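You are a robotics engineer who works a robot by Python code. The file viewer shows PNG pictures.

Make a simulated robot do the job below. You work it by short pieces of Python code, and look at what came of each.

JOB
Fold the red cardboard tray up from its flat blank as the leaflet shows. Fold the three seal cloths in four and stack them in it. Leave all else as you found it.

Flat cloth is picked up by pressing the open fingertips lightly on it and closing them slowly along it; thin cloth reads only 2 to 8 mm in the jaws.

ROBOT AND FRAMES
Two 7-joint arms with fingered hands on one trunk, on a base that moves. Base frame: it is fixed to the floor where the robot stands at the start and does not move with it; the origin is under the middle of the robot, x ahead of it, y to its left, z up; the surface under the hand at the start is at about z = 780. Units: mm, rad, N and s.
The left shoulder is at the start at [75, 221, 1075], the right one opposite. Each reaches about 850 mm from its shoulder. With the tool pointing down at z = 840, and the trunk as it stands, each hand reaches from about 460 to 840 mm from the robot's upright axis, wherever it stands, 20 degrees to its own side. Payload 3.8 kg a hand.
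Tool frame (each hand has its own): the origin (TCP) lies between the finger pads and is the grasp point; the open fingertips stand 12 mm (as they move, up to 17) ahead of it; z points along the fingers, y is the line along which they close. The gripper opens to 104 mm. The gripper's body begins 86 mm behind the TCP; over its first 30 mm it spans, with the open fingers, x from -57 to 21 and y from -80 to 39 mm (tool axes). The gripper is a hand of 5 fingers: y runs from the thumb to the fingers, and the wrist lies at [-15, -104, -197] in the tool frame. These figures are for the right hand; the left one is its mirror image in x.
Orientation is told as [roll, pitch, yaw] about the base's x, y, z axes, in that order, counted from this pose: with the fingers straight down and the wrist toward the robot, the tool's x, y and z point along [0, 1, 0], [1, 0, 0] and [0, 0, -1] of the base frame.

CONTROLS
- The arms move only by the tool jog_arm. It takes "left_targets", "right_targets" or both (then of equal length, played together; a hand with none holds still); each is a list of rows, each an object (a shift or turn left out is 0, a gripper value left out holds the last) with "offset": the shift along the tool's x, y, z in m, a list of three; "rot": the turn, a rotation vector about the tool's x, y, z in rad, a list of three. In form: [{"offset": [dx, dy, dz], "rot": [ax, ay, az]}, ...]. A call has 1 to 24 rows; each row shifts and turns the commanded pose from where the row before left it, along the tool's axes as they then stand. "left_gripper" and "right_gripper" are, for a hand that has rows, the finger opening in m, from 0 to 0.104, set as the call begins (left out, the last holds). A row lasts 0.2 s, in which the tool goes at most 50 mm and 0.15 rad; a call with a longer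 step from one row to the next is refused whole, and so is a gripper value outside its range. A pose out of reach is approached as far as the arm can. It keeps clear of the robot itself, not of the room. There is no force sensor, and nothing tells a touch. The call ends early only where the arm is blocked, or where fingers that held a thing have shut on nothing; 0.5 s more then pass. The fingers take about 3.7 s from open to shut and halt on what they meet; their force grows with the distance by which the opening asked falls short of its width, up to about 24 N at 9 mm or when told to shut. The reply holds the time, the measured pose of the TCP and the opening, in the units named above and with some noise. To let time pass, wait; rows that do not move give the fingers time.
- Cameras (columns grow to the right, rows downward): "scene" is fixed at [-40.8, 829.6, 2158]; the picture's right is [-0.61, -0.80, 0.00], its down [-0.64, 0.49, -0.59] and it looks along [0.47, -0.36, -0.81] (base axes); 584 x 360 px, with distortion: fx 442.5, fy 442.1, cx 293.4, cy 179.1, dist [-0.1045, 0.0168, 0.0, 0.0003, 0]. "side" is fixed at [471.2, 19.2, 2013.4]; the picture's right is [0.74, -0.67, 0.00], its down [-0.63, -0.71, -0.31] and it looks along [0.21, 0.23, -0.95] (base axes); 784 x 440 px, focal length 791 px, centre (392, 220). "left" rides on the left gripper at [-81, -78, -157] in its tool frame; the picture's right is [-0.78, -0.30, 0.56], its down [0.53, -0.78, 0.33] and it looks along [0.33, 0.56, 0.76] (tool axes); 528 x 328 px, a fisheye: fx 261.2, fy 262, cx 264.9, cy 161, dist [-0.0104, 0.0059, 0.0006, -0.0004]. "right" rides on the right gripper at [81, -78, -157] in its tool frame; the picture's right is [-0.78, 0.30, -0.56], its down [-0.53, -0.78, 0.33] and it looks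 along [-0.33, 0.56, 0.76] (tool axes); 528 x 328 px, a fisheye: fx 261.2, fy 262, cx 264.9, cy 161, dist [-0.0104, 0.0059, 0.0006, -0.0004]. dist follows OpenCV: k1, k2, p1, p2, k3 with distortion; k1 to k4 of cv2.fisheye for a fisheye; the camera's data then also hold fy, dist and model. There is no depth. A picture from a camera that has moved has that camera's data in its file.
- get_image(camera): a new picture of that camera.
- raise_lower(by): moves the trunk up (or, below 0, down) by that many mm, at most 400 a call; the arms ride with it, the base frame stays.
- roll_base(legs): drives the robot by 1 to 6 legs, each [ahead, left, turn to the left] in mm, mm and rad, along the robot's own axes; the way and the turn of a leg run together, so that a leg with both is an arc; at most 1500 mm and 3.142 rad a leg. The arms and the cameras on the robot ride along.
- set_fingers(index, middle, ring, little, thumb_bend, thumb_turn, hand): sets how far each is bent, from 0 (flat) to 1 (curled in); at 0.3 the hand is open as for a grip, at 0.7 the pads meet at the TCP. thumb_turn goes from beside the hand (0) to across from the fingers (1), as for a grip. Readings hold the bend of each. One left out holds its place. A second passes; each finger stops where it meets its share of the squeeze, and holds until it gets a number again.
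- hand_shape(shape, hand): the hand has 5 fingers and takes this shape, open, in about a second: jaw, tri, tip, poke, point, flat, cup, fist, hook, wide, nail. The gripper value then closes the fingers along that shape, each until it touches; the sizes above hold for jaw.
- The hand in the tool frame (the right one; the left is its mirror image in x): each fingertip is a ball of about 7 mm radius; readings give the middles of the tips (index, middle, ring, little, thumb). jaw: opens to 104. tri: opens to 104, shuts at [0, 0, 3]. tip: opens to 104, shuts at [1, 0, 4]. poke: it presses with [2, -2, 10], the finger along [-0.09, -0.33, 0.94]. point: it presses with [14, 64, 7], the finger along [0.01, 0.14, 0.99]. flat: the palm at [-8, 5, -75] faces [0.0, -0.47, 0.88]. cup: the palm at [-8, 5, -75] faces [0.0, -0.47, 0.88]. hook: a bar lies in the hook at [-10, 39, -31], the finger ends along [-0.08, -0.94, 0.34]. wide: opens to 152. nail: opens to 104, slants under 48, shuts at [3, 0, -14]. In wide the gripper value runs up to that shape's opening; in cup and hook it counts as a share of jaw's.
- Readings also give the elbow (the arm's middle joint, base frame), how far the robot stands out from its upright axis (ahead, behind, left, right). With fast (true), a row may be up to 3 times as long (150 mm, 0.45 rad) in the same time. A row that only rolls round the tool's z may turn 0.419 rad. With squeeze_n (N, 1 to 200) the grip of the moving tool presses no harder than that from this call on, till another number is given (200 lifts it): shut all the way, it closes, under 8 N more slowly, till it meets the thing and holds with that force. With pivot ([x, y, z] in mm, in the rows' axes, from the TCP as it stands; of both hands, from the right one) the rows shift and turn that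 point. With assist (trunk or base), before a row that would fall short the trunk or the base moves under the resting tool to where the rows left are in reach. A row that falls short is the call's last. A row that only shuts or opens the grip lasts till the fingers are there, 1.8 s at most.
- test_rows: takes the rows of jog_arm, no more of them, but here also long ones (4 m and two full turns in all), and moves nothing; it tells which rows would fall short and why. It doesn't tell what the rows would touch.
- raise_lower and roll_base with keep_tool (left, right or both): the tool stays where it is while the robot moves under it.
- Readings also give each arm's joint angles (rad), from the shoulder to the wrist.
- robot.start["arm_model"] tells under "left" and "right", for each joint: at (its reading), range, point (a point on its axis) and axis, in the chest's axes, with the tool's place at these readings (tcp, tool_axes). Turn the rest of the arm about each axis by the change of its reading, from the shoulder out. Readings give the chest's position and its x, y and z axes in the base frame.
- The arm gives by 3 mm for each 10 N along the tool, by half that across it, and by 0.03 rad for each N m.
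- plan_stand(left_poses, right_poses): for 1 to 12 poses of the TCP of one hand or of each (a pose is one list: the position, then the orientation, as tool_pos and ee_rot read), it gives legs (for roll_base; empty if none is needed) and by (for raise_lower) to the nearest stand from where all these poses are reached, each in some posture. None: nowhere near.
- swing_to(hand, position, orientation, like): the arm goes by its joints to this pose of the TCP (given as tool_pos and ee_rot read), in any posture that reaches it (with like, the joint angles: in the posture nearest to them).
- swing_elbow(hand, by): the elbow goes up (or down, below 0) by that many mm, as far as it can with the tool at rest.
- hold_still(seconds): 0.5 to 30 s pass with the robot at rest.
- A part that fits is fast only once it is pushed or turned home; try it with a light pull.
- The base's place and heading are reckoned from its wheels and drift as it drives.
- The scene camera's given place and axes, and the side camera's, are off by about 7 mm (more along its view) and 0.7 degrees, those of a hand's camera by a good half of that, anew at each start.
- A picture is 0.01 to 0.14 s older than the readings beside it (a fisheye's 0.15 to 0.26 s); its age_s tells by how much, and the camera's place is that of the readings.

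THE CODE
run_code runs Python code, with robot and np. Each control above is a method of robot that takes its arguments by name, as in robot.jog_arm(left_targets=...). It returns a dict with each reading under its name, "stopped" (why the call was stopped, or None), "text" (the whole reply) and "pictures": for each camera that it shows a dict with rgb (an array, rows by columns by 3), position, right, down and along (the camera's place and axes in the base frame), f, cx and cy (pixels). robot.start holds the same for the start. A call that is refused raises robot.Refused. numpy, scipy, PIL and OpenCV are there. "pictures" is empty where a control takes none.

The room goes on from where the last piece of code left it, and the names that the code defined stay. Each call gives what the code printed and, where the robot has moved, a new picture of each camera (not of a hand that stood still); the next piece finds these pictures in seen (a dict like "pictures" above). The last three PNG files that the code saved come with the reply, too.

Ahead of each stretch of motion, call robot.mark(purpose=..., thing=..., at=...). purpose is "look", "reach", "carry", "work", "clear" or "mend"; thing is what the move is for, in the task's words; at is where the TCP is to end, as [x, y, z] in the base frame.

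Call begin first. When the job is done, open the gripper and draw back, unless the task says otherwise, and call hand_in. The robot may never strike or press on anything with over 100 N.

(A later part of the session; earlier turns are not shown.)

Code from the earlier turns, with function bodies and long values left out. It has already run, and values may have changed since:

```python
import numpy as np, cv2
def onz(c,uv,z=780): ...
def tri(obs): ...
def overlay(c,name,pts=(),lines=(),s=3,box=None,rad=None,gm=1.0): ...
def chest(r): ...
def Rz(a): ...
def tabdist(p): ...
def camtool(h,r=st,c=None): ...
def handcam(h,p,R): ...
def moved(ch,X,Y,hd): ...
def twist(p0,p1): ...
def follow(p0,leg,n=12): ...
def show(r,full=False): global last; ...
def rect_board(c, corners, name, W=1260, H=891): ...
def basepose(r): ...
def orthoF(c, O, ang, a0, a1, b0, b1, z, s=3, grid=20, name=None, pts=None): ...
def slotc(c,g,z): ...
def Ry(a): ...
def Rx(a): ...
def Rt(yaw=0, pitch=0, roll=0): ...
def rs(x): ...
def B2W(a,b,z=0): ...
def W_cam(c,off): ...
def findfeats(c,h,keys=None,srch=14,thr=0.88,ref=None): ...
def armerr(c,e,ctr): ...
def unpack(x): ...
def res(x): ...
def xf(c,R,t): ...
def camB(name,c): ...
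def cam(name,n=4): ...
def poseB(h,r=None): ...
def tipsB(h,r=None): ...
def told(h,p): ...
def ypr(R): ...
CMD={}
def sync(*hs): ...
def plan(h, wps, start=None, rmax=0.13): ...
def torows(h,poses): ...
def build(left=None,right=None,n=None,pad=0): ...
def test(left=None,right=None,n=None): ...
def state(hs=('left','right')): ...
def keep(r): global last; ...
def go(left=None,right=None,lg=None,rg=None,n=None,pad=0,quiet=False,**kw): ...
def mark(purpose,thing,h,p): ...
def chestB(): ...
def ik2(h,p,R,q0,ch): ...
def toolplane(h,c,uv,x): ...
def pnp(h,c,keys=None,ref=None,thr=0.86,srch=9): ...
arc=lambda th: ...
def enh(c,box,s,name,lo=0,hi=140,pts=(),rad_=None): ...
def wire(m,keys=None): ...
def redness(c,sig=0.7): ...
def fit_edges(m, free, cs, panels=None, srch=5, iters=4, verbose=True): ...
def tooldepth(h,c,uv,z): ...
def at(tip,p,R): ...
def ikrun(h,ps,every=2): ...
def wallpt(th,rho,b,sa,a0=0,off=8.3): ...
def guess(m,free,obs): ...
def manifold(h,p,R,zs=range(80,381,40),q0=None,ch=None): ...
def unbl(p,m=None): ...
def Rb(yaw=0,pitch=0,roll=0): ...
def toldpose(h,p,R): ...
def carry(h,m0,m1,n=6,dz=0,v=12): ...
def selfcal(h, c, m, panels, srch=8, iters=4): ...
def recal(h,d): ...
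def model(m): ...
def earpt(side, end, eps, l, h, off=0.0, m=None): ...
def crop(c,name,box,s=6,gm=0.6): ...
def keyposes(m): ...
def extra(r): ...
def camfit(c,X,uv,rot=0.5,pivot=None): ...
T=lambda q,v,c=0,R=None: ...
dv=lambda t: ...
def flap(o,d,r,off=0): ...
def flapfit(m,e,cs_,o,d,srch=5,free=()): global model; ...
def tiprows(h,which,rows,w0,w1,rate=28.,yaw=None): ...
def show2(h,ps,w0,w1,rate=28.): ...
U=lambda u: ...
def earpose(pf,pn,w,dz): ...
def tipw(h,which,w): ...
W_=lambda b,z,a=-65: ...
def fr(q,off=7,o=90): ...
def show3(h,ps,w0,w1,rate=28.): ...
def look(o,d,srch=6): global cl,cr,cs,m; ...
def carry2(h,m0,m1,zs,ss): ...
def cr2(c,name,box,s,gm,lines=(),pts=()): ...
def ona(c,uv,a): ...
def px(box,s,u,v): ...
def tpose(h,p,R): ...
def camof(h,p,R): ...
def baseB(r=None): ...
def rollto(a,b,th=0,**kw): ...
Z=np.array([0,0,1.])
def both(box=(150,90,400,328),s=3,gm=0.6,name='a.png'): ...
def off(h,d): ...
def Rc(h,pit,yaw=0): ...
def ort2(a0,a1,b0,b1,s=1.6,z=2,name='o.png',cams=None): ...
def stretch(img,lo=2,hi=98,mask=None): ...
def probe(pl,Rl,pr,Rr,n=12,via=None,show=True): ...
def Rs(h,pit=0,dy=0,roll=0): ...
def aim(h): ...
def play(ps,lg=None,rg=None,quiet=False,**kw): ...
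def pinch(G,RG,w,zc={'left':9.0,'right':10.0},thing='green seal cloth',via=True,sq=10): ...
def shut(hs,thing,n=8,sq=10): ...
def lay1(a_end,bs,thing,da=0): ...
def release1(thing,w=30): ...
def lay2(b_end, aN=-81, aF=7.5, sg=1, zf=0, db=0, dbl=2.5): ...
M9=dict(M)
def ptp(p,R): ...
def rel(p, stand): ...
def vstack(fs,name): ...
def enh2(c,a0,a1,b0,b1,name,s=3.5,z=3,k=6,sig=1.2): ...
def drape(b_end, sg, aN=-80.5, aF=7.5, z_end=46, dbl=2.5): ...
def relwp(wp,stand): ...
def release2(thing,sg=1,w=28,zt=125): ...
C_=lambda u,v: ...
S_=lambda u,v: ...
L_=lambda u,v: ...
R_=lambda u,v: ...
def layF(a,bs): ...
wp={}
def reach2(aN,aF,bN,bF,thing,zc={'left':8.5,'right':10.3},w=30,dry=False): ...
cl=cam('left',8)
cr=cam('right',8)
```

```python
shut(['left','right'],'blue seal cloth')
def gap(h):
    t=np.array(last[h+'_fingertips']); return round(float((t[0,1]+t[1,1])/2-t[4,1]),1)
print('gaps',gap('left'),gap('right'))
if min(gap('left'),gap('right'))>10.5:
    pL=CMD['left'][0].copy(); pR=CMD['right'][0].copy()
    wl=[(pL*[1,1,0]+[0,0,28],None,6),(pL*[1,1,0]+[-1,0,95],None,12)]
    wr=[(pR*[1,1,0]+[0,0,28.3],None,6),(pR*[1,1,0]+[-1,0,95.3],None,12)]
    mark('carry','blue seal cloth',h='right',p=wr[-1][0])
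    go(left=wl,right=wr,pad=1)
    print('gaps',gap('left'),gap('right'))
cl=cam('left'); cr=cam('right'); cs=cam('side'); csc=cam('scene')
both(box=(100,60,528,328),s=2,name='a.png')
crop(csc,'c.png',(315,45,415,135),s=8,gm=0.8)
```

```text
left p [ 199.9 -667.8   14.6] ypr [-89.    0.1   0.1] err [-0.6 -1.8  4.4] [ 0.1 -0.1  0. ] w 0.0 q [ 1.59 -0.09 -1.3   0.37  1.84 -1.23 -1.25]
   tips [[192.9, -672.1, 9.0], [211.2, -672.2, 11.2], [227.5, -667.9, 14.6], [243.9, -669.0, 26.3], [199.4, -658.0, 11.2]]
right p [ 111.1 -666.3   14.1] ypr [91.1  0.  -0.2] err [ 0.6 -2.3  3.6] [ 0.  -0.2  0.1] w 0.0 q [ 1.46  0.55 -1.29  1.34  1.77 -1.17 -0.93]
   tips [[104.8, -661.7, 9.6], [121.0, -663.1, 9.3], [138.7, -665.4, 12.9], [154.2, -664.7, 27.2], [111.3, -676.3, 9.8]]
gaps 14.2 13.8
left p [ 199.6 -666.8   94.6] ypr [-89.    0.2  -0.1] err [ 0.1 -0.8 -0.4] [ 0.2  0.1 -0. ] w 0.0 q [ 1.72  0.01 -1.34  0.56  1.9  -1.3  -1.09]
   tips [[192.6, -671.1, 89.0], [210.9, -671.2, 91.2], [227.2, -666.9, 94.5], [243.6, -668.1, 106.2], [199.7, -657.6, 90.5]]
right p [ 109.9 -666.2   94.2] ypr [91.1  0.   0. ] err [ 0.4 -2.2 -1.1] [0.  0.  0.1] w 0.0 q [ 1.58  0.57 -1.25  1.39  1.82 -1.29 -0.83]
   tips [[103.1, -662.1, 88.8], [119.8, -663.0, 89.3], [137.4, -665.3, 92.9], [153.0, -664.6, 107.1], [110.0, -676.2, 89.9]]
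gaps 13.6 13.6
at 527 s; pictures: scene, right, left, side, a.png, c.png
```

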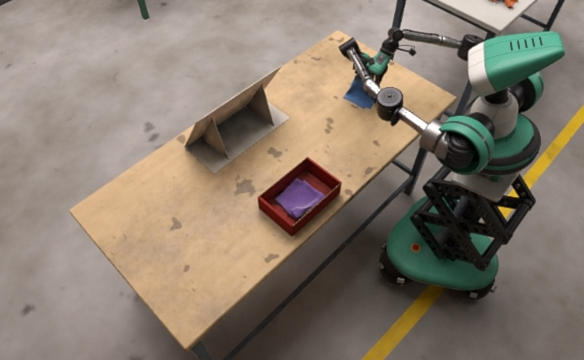

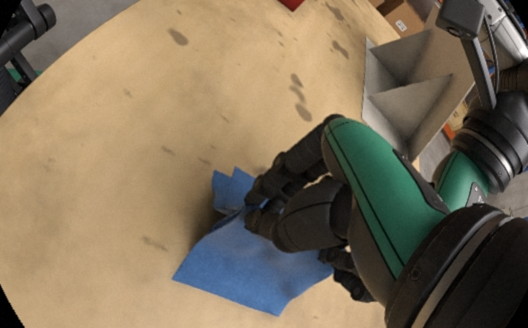

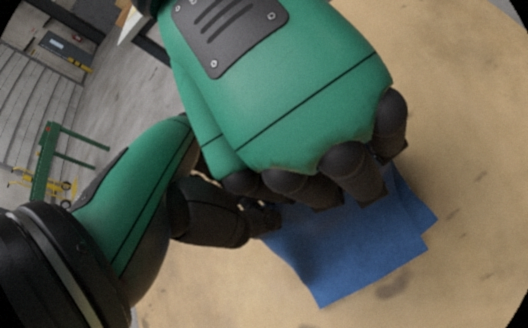

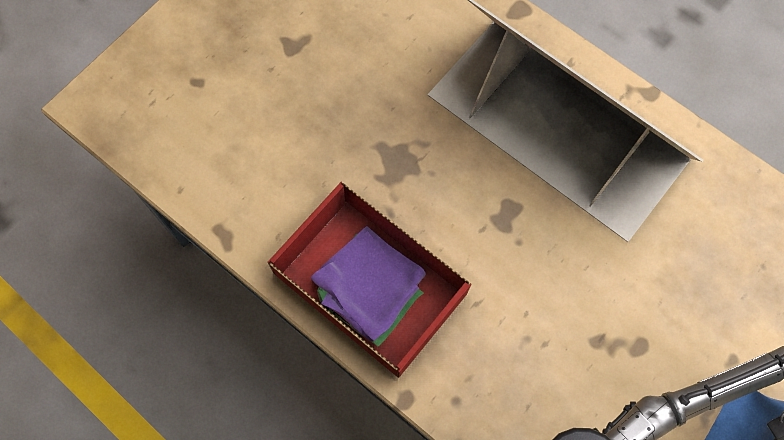

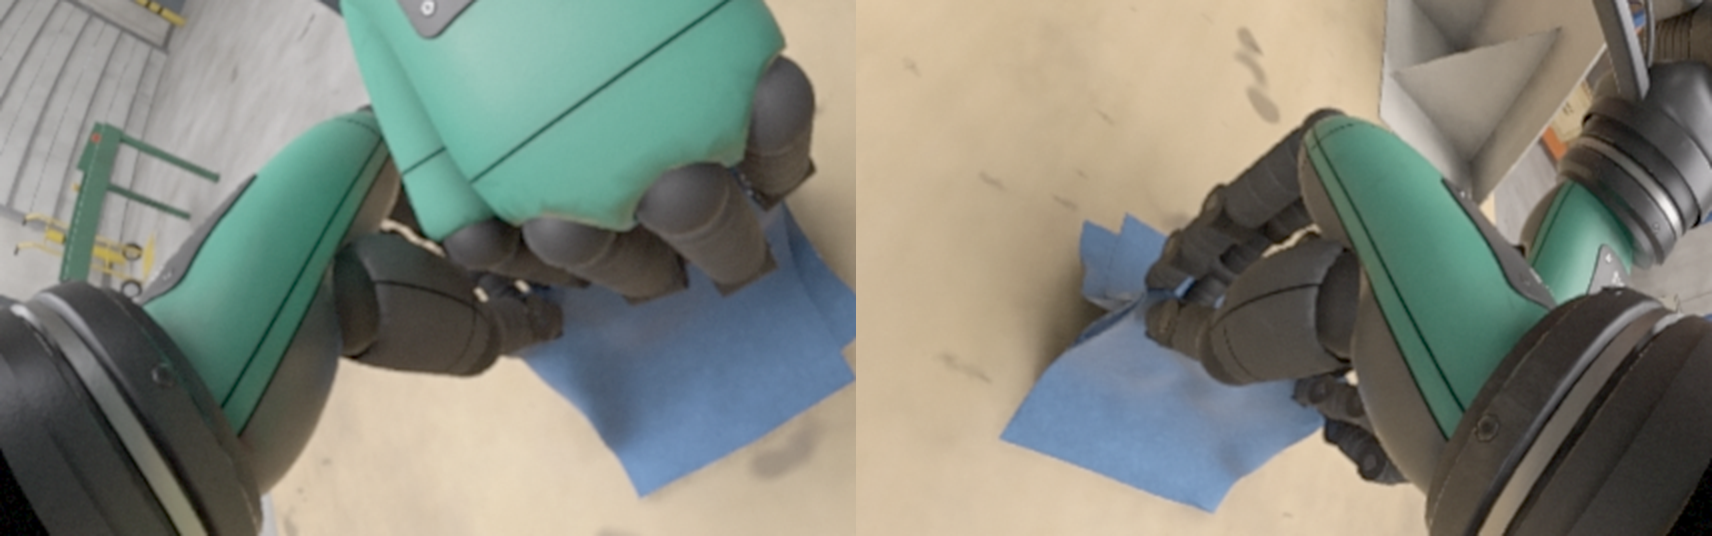

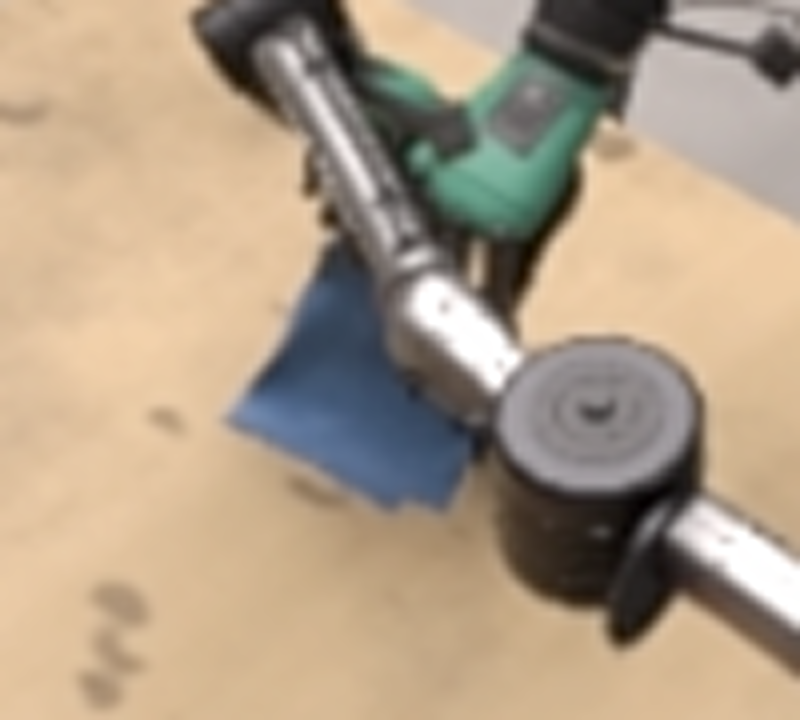

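```python
ST=(-570,-150)
def drape(b_end,sg,aN=-80.5,aF=7.5,z_end=46,dbl=2.5,dz=0):
    pts=[(-150,152,0,16,20),(-100,130,2,13,20),(-62,110+dz,5,11,20),(-28,84+dz,8,10,15),(-8,z_end+14,11,8,8),(0,z_end,12,6,0)]
    wp={'left':[],'right':[]}
    for d,z,p,v,c in pts:
        b=b_end+sg*d
        for h,a,db,R in(('left',aF,dbl,Rt(-89,-p*sg,0)),('right',aN,0,Rt(91,p*sg,0))):
            wp[h].append((np.array([a,b+db,z]),R,v,c) if c else (np.array([a,b+db,z]),R,v))
    return wp
bb=baseB(); d=np.array([ST[0]-bb[0],ST[1]-bb[1],0]); print(bb,d)
tR=np.array([-80.5,-198,157])-d; sh=tR-CMD['right'][0]; print('shift',sh)
wl=[(off('left',[-2,0,36]),None,12,14),(off('left',sh),None,15)]; wr=[(off('right',[-2,0,36]),None,12,14),(off('right',sh),None,15)]
wp=relwp(drape(-2,1,aF=9,z_end=52,dbl=-1,dz=5),ST)
test(left=wl+[(w[0],w[1],30) for w in wp['left']],right=wr+[(w[0],w[1],30) for w in wp['right']])
```

```text
[-4.54722160e+02 -6.21160384e+02  1.35005061e-02] [-115.27783962  471.16038397    0.        ]
shift [-74.72216038  -5.16038397  61.7       ]
17 rows: every row is in reach
left fingertips at the last pose, as now bent (base frame): [[882.0, -148.0, 822.0], [900.0, -145.0, 823.0], [915.0, -137.0, 826.0], [930.0, -133.0, 838.0], [886.0, -134.0, 820.0]]
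right fingertips at the last pose, as now bent (base frame): [[804.0, -149.0, 827.0], [820.0, -148.0, 827.0], [838.0, -146.0, 832.0], [852.0, -140.0, 844.0], [813.0, -162.0, 831.0]]
at 527 s; pictures: scene, side
```

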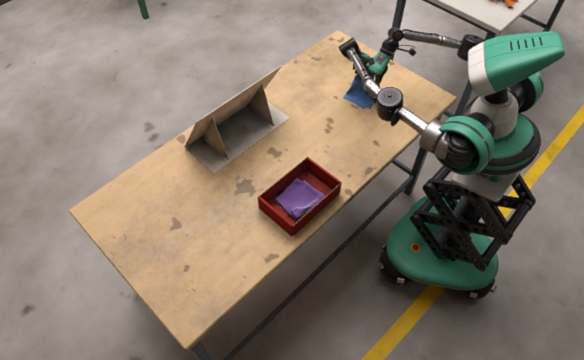

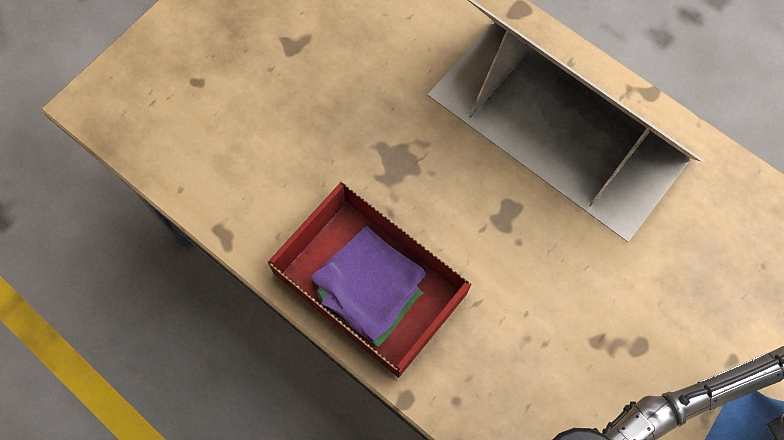

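```python
mark('carry','blue seal cloth',h='right',p=np.array([-80.5,-198,157]))
go(left=wl,right=wr,pad=0)
print('gaps',gap('left'),gap('right'))
if min(gap('left'),gap('right'))>10.5:
    rollto(ST[0],ST[1]-6,0); state()
cl=cam('left'); cr=cam('right'); cs=cam('side'); csc=cam('scene')
overlay(cl,'a.png',lines=wire(M9),s=3,gm=0.7,box=(200,100,520,328))
overlay(cr,'b.png',lines=wire(M9),s=3,gm=0.7,box=(120,40,400,328))
crop(csc,'c.png',(250,100,380,230),s=7,gm=0.8)
```

```text
left p [ 124.2 -672.2  155.6] ypr [-89.    0.3   0. ] err [-0.5 -1.1 -1.1] [ 0.3  0.  -0. ] w 0.0 q [ 1.77  0.3  -1.36  1.21  1.87 -1.25 -0.7 ]
   tips [[117.2, -676.5, 150.0], [135.5, -676.6, 152.2], [151.8, -672.4, 155.6], [168.3, -673.5, 167.3], [124.4, -663.0, 151.5]]
right p [  34.6 -671.9  155.1] ypr [91.1 -0.  -0.1] err [-0.1 -2.7 -1.9] [ 0.  -0.1  0.1] w 0.0 q [ 1.64  0.74 -1.21  1.75  1.86 -1.3  -0.6 ]
   tips [[27.9, -667.8, 149.7], [44.6, -668.7, 150.2], [62.2, -671.0, 153.9], [77.8, -670.3, 168.1], [34.8, -681.9, 150.8]]
gaps 13.6 13.6
leg [-1.12038e+02  4.65913e+02 -1.40000e-02] now [-5.71213e+02 -1.44910e+02  9.00000e-03] None []
left p [   4.1 -204.5  156.1] ypr [-89.5   0.1  -0.1] err [0. 0. 0.] [0. 0. 0.] w 0.0 q [ 1.77  0.3  -1.35  1.21  1.87 -1.25 -0.7 ]
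   tips [[-3.0, -208.7, 150.5], [15.3, -209.0, 152.7], [31.7, -204.8, 156.0], [48.1, -206.1, 167.7], [4.3, -195.3, 152.0]]
right p [ -85.2 -204.1  155.3] ypr [90.6  0.1 -0. ] err [0. 0. 0.] [0. 0. 0.] w 0.0 q [ 1.64  0.74 -1.21  1.75  1.86 -1.31 -0.6 ]
   tips [[-91.9, -200.0, 149.9], [-75.2, -201.0, 150.4], [-57.6, -203.4, 154.0], [-42.0, -202.8, 168.2], [-85.1, -214.1, 151.1]]
at 536 s; pictures: scene, right, left, side, a.png, b.png, c.png
```

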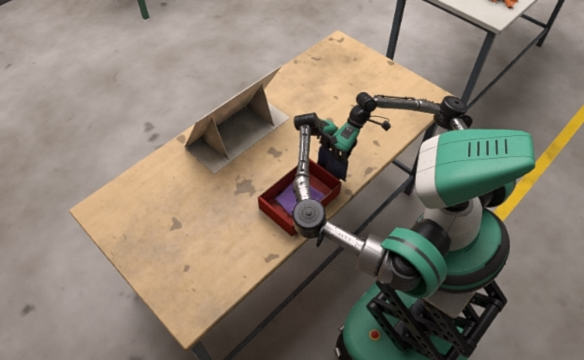

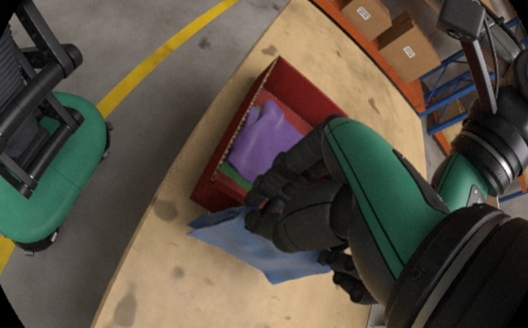

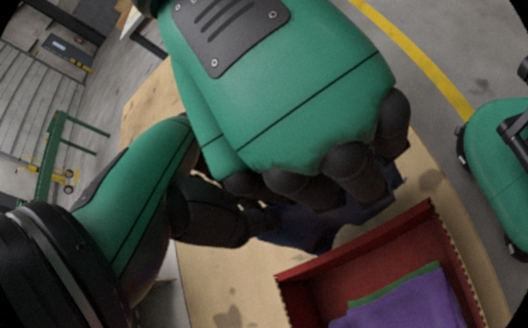

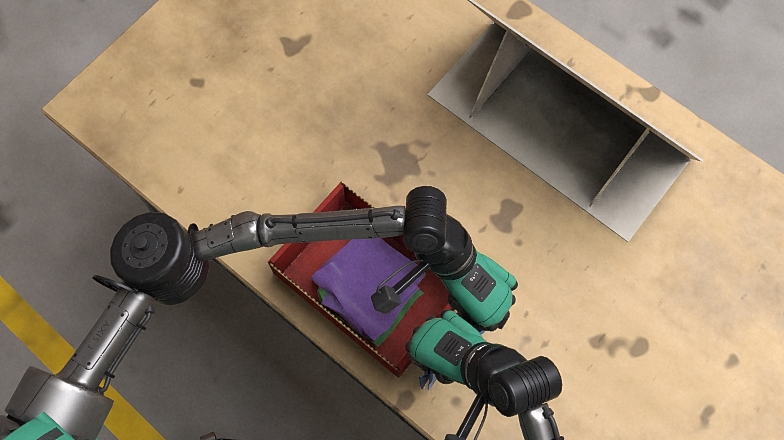

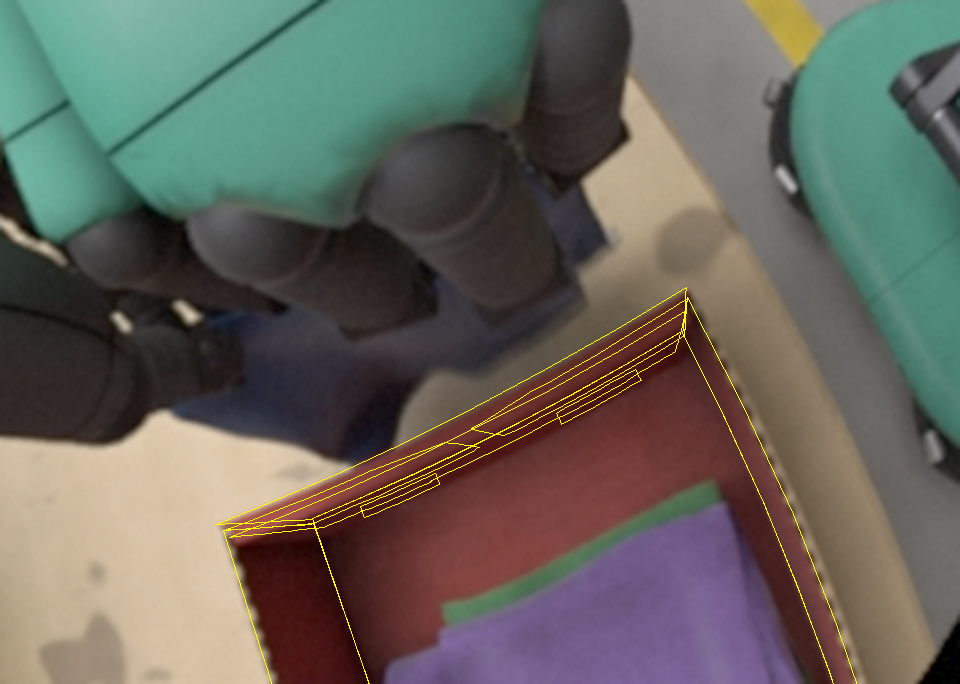

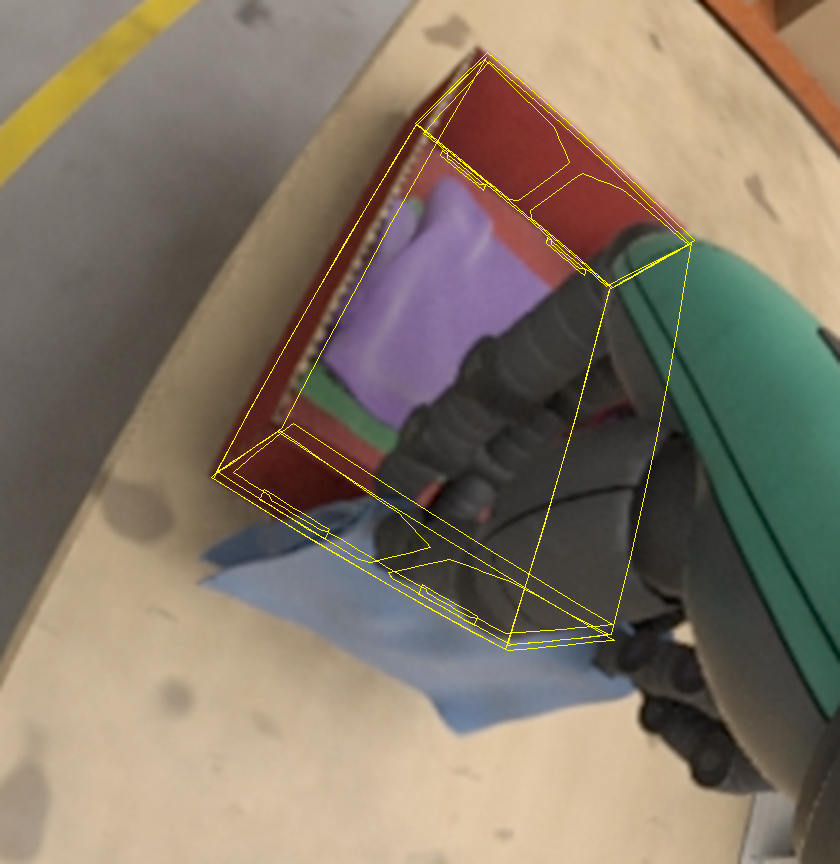

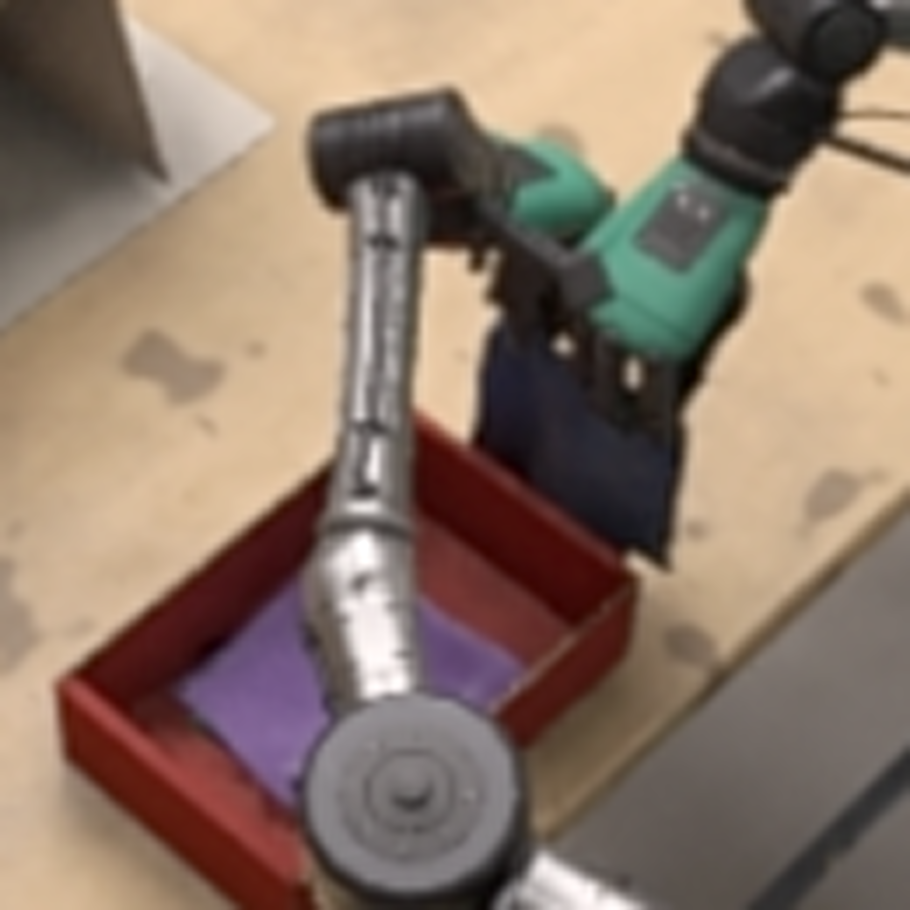

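```python
br=(120,40,400,328); bl=(200,100,520,328)
for u,v in ((277,420),(345,285),(477,50)): print('R rim',np.round(onz(cr,px(br,3,u,v),76),1))
for u,v in ((232,540),(268,660),(712,330),(850,650)): print('L rim',np.round(onz(cl,px(bl,3,u,v),76),1))
recal('right',[3.5,0,0]); cr=cam('right',6)
print(tri([(cr,px(br,3,200,583)),(cl,px(bl,3,620,240))]))
print(tri([(cr,px(br,3,200,558)),(cl,px(bl,3,608,245)),(csc,px((250,100,380,230),7,668,570))]))
crop(cs,'a.png',(390,340,470,410),s=10,gm=0.6)
print(tri([(cr,px(br,3,200,583)),(cs,(428,391))]),tri([(cr,px(br,3,200,558)),(cs,(421,388))]))
```

```text
R rim [-110.3 -167.    76. ]
R rim [-110.7 -102.9   76. ]
R rim [-109.2   80.2   76. ]
L rim [  58.9 -166.7   76. ]
L rim [  60.6 -122.7   76. ]
L rim [-108.5 -155.6   76. ]
L rim [-105.8  -52.    76. ]
(array([ -97.89072561, -213.98510807,   17.08976023]), [5.122152783151353, 5.055640511876258])
(array([ -98.06483541, -210.61027787,   30.4460737 ]), [1.6353175594284755, 2.616491445506549, 0.6367760974120282])
(array([ -97.13638572, -221.94885023,   36.66540167]), [0.6001404338081574, 0.40306777282371503]) (array([ -98.86877975, -210.78210583,   25.82001712]), [0.495239532857366, 0.3285350119837442])
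at 536 s; pictures: a.png
```

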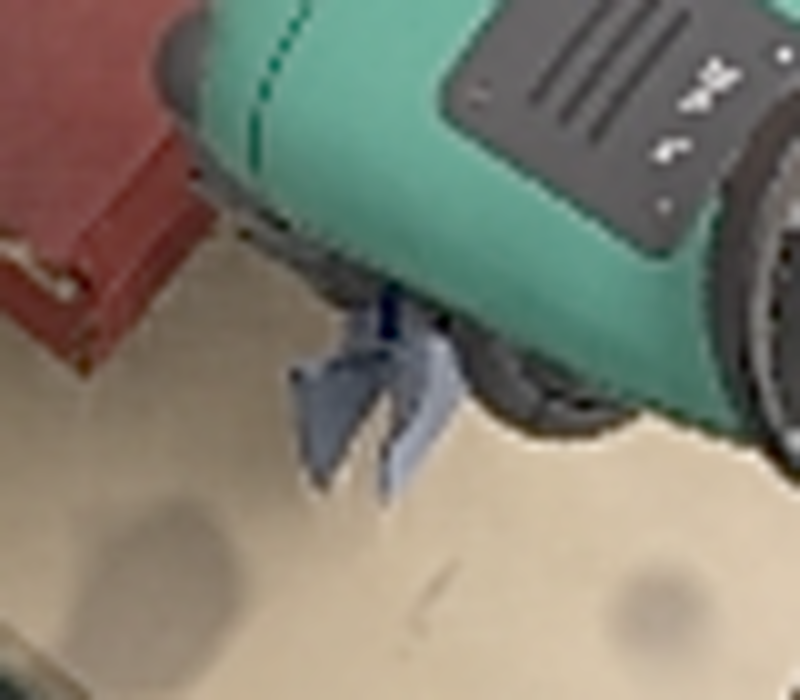

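```python
wp=drape(-2,1,aN=-78.3,aF=7.6,z_end=52,dbl=0,dz=5)
mark('carry','blue seal cloth',h='right',p=wp['right'][-1][0])
go(**wp,pad=1)
print('gaps',gap('left'),gap('right'))
cl=cam('left',6); cr=cam('right',6); cs=cam('side',6); csc=cam('scene',6)
both(box=(100,60,528,328),s=2,name='a.png')
crop(csc,'b.png',(240,130,360,245),s=7,gm=0.8)
crop(cs,'c.png',(250,170,490,400),s=4,gm=0.7)
```

```text
left p [ 7.3 -2.1 52.1] ypr [-88.8 -12.    0. ] err [-0.3 -0.1  0.1] [0.  0.  0.2] w 0.0 q [ 1.42  0.8  -1.2   1.33  2.09 -1.22 -1.23]
   tips [[0.4, -8.2, 48.3], [18.6, -7.1, 49.7], [34.9, -2.1, 52.2], [51.2, -0.8, 64.0], [7.4, 6.0, 46.2]]
right p [-78.6  -1.8  52. ] ypr [91.1 12.1 -0.1] err [-0.3  0.2  0. ] [-0.1 -0.1  0.1] w 0.0 q [ 1.66  0.03 -1.46  1.23  1.57 -1.22 -0.42]
   tips [[-85.4, 1.0, 45.9], [-68.7, 0.3, 46.6], [-51.0, -1.2, 50.7], [-35.5, 2.5, 64.6], [-78.4, -12.5, 49.9]]
gaps 14.0 13.6
at 541 s; pictures: scene, right, left, side, a.png, b.png, c.png
```

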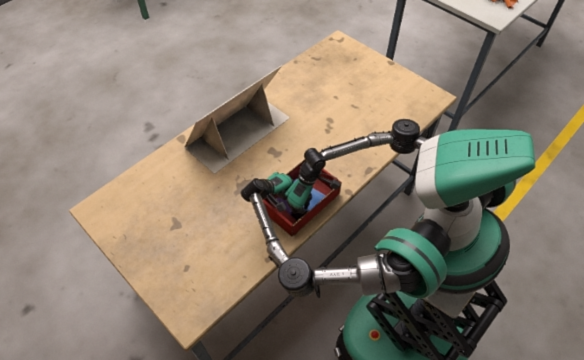

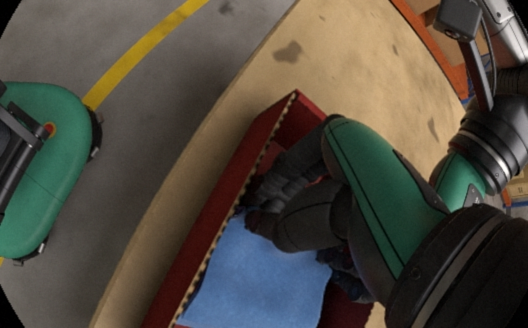

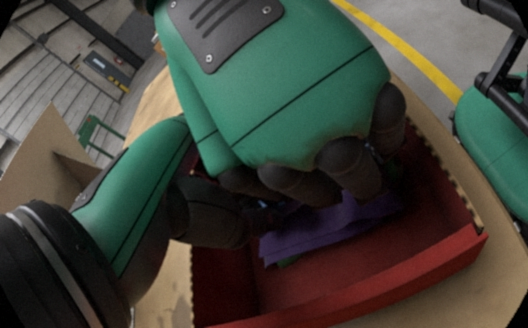

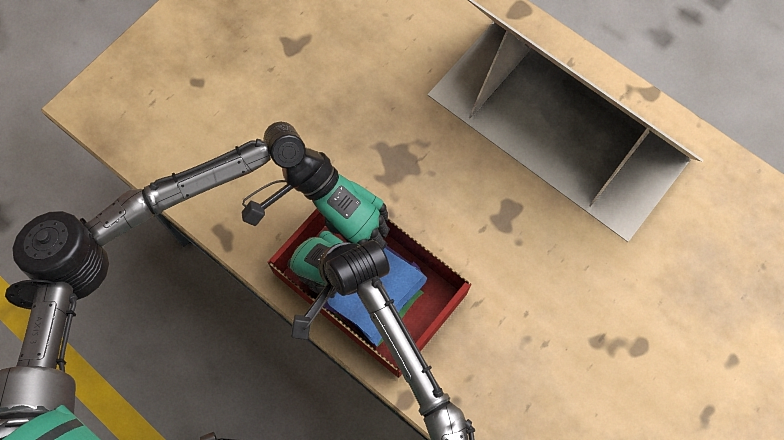

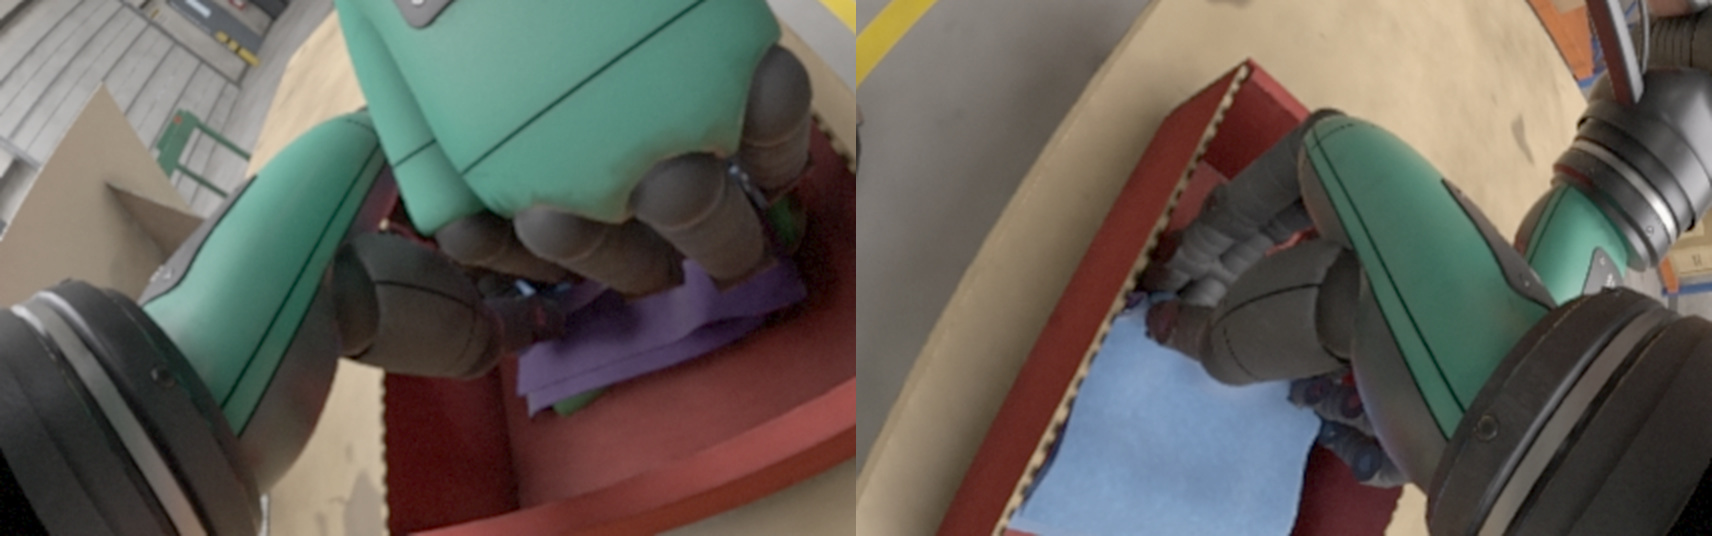

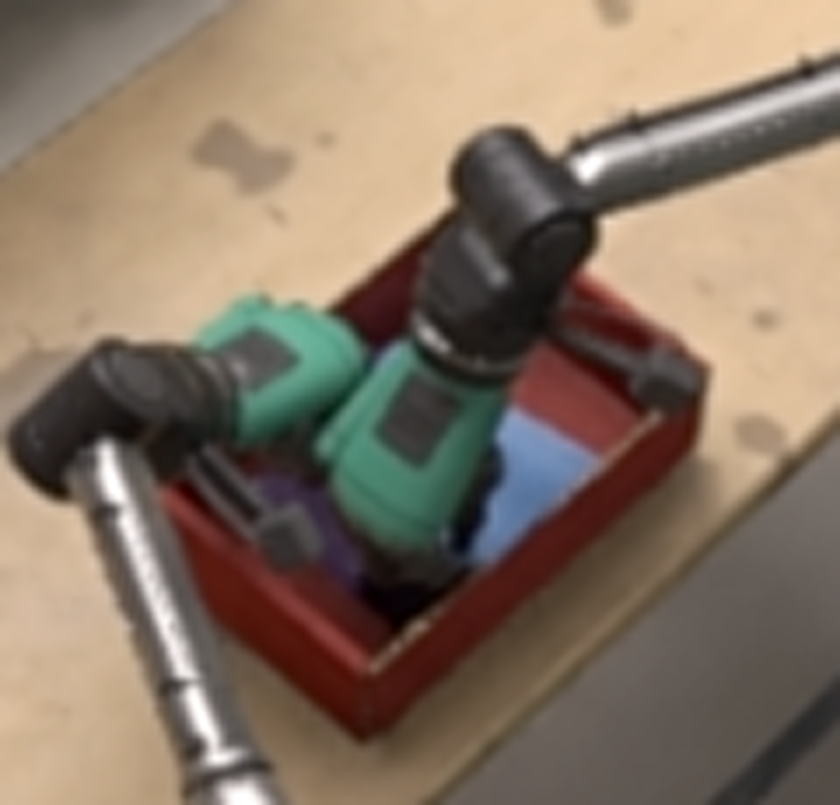

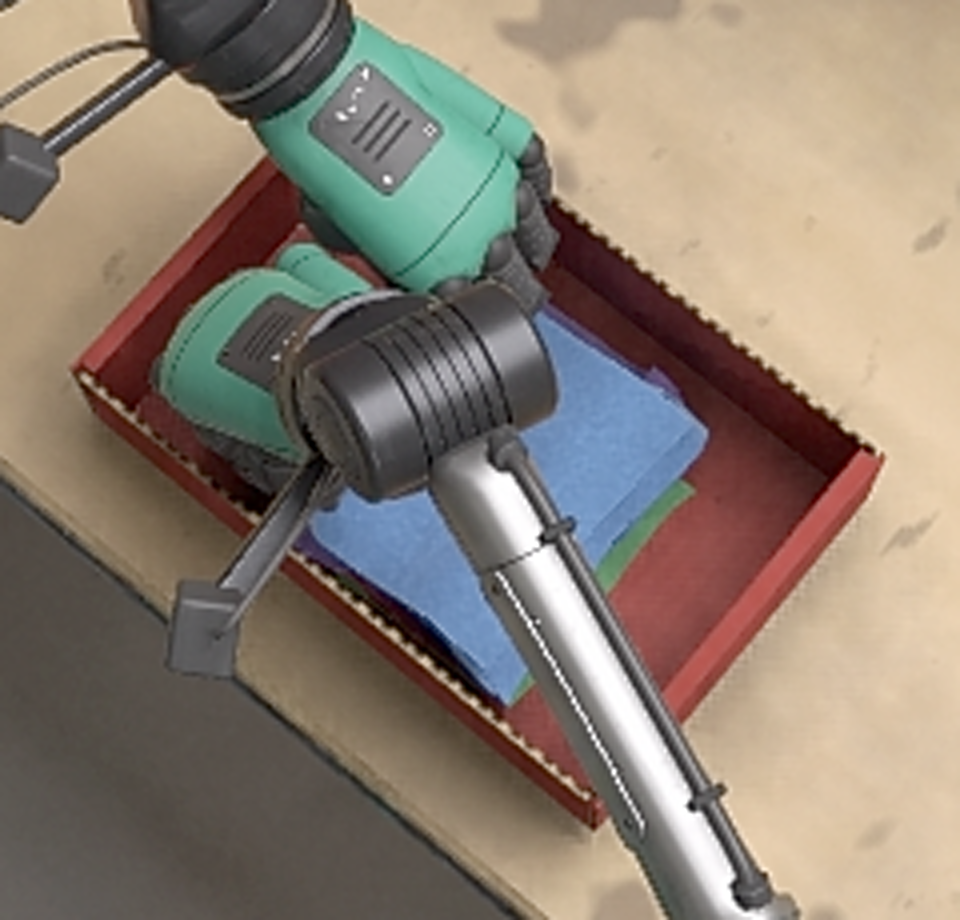

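```python
release2('blue seal cloth',sg=1,w=28,zt=130)
cl=cam('left'); cr=cam('right'); cs=cam('side'); csc=cam('scene')
both(box=(100,60,528,328),s=2,name='a.png')
crop(csc,'b.png',(240,130,360,245),s=7,gm=0.8)
```

```text
left p [  7.7  -6.  129.4] ypr [-88.8   0.   -0.2] err [ 0.1  0.  -0.6] [-0.   0.2  0.2] w 29.9 q [ 1.64  0.75 -1.26  1.37  1.95 -1.38 -0.98]
   tips [[2.3, -27.5, 125.3], [18.9, -27.2, 126.4], [35.0, -27.2, 129.3], [51.2, -28.8, 140.9], [7.0, 15.9, 126.1]]
right p [-77.9  -6.4 129.9] ypr [91.1  0.   0.3] err [ 0.4 -0.4 -0.1] [-0.   0.3  0.1] w 27.5 q [ 1.67  0.17 -1.31  1.38  1.67 -1.19 -0.43]
   tips [[-84.6, 14.7, 125.3], [-67.2, 15.0, 126.1], [-51.6, 16.5, 129.4], [-35.3, 17.4, 141.3], [-77.4, -28.4, 127.1]]
at 544 s; pictures: scene, right, left, side, a.png, b.png
```

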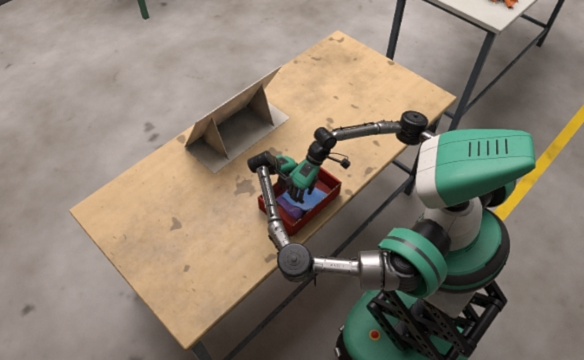

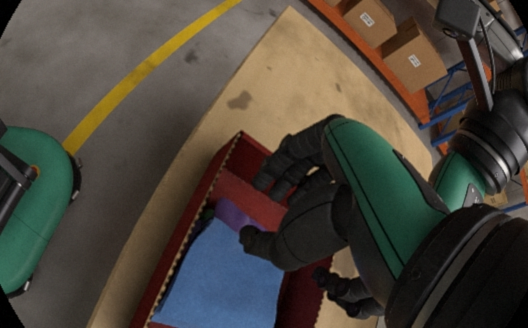

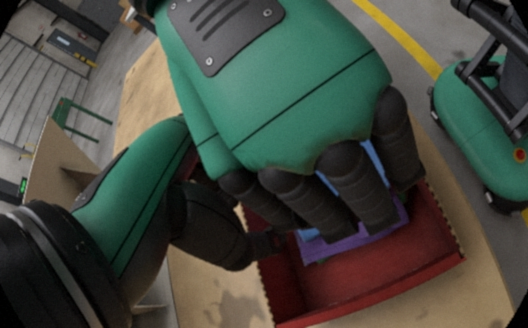

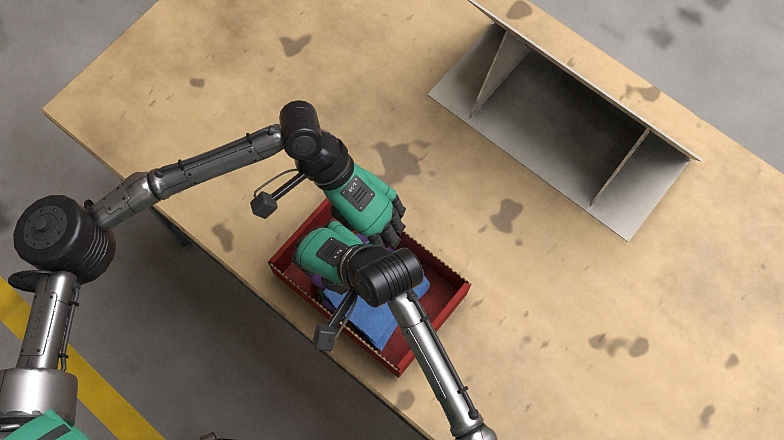

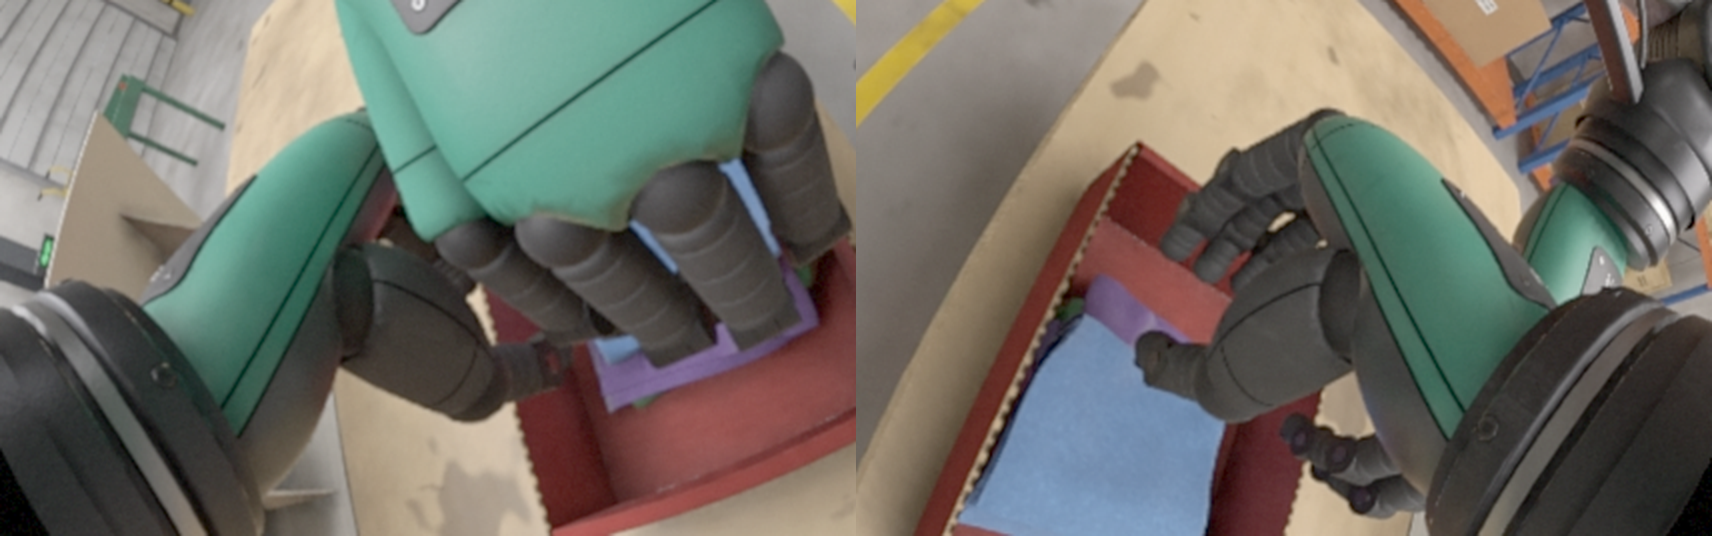

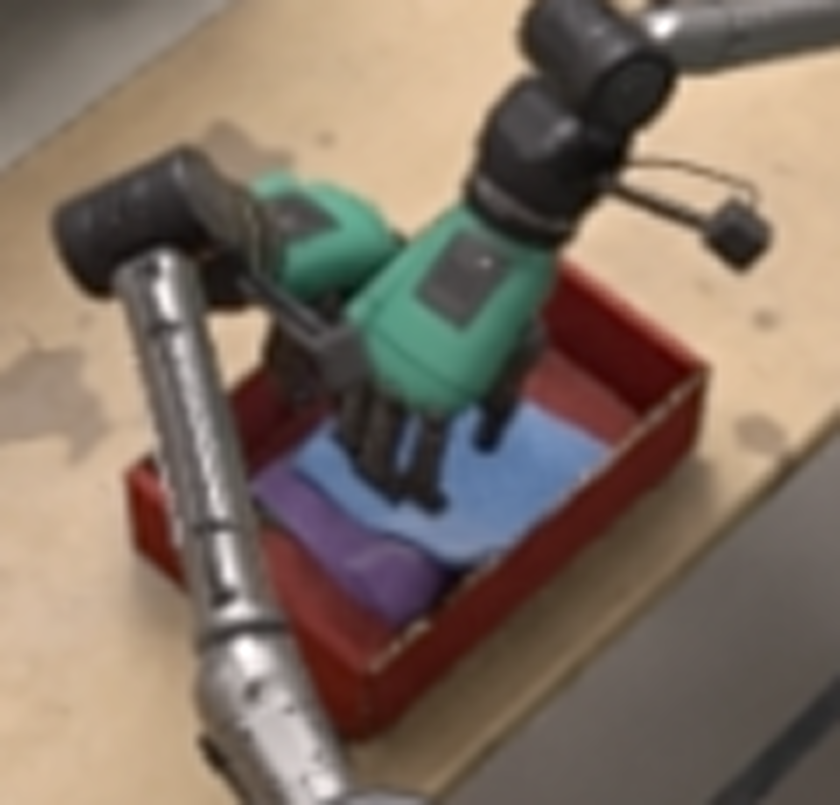

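```python
wl=[(np.array([13,32,148.]),Rt(-80,0,0),16,15),(np.array([20,55,165.]),Rt(-42,0,-1.5),16,10),(np.array([22,70,180.]),Rc('left',0),16)]
wr=[(np.array([-76,-90,148.]),Rt(84,0,0),20,30),(np.array([-35,-160,168.]),Rt(45,0,1.5),22,25),(np.array([22,-185,180.]),Rc('right',0),20)]
mark('clear','red cardboard tray',h='right',p=wr[-1][0])
go(left=wl,right=wr,lg=100,rg=100,pad=1)
cl=cam('left',8); cr=cam('right',8); cs=cam('side',8); csc=cam('scene',8)
ort2(-130,90,-200,110,s=2.6,z=30,name='a.png')
crop(cs,'b.png',(260,175,480,385),s=4.5,gm=0.7)
crop(csc,'c.png',(250,148,350,243),s=9,gm=0.8)
```

```text
left p [ 22.4  69.7 179.7] ypr [-4.3 -0.1 -3.2] err [ 0.4 -0.3 -0.3] [-0.2 -0.1  0.2] w 100.0 q [ 1.83  1.05 -1.39  1.84  1.25 -1.24  0.76]
   tips [[78.7, 59.7, 177.0], [79.3, 76.5, 175.1], [82.5, 91.7, 176.9], [77.6, 108.6, 193.8], [-35.9, 74.1, 177.8]]
right p [  22.8 -184.7  180.6] ypr [ 4.2 -0.2  3.2] err [0.8 0.3 0.6] [ 0.2 -0.2 -0.3] w 97.2 q [ 1.86  0.54 -1.4   1.69  1.09 -1.41  1.1 ]
   tips [[75.2, -174.5, 177.1], [80.1, -190.9, 175.5], [83.2, -208.1, 177.7], [81.3, -224.6, 195.8], [-34.9, -188.5, 179.0]]
at 548 s; pictures: scene, right, left, side, a.png, b.png, c.png
```

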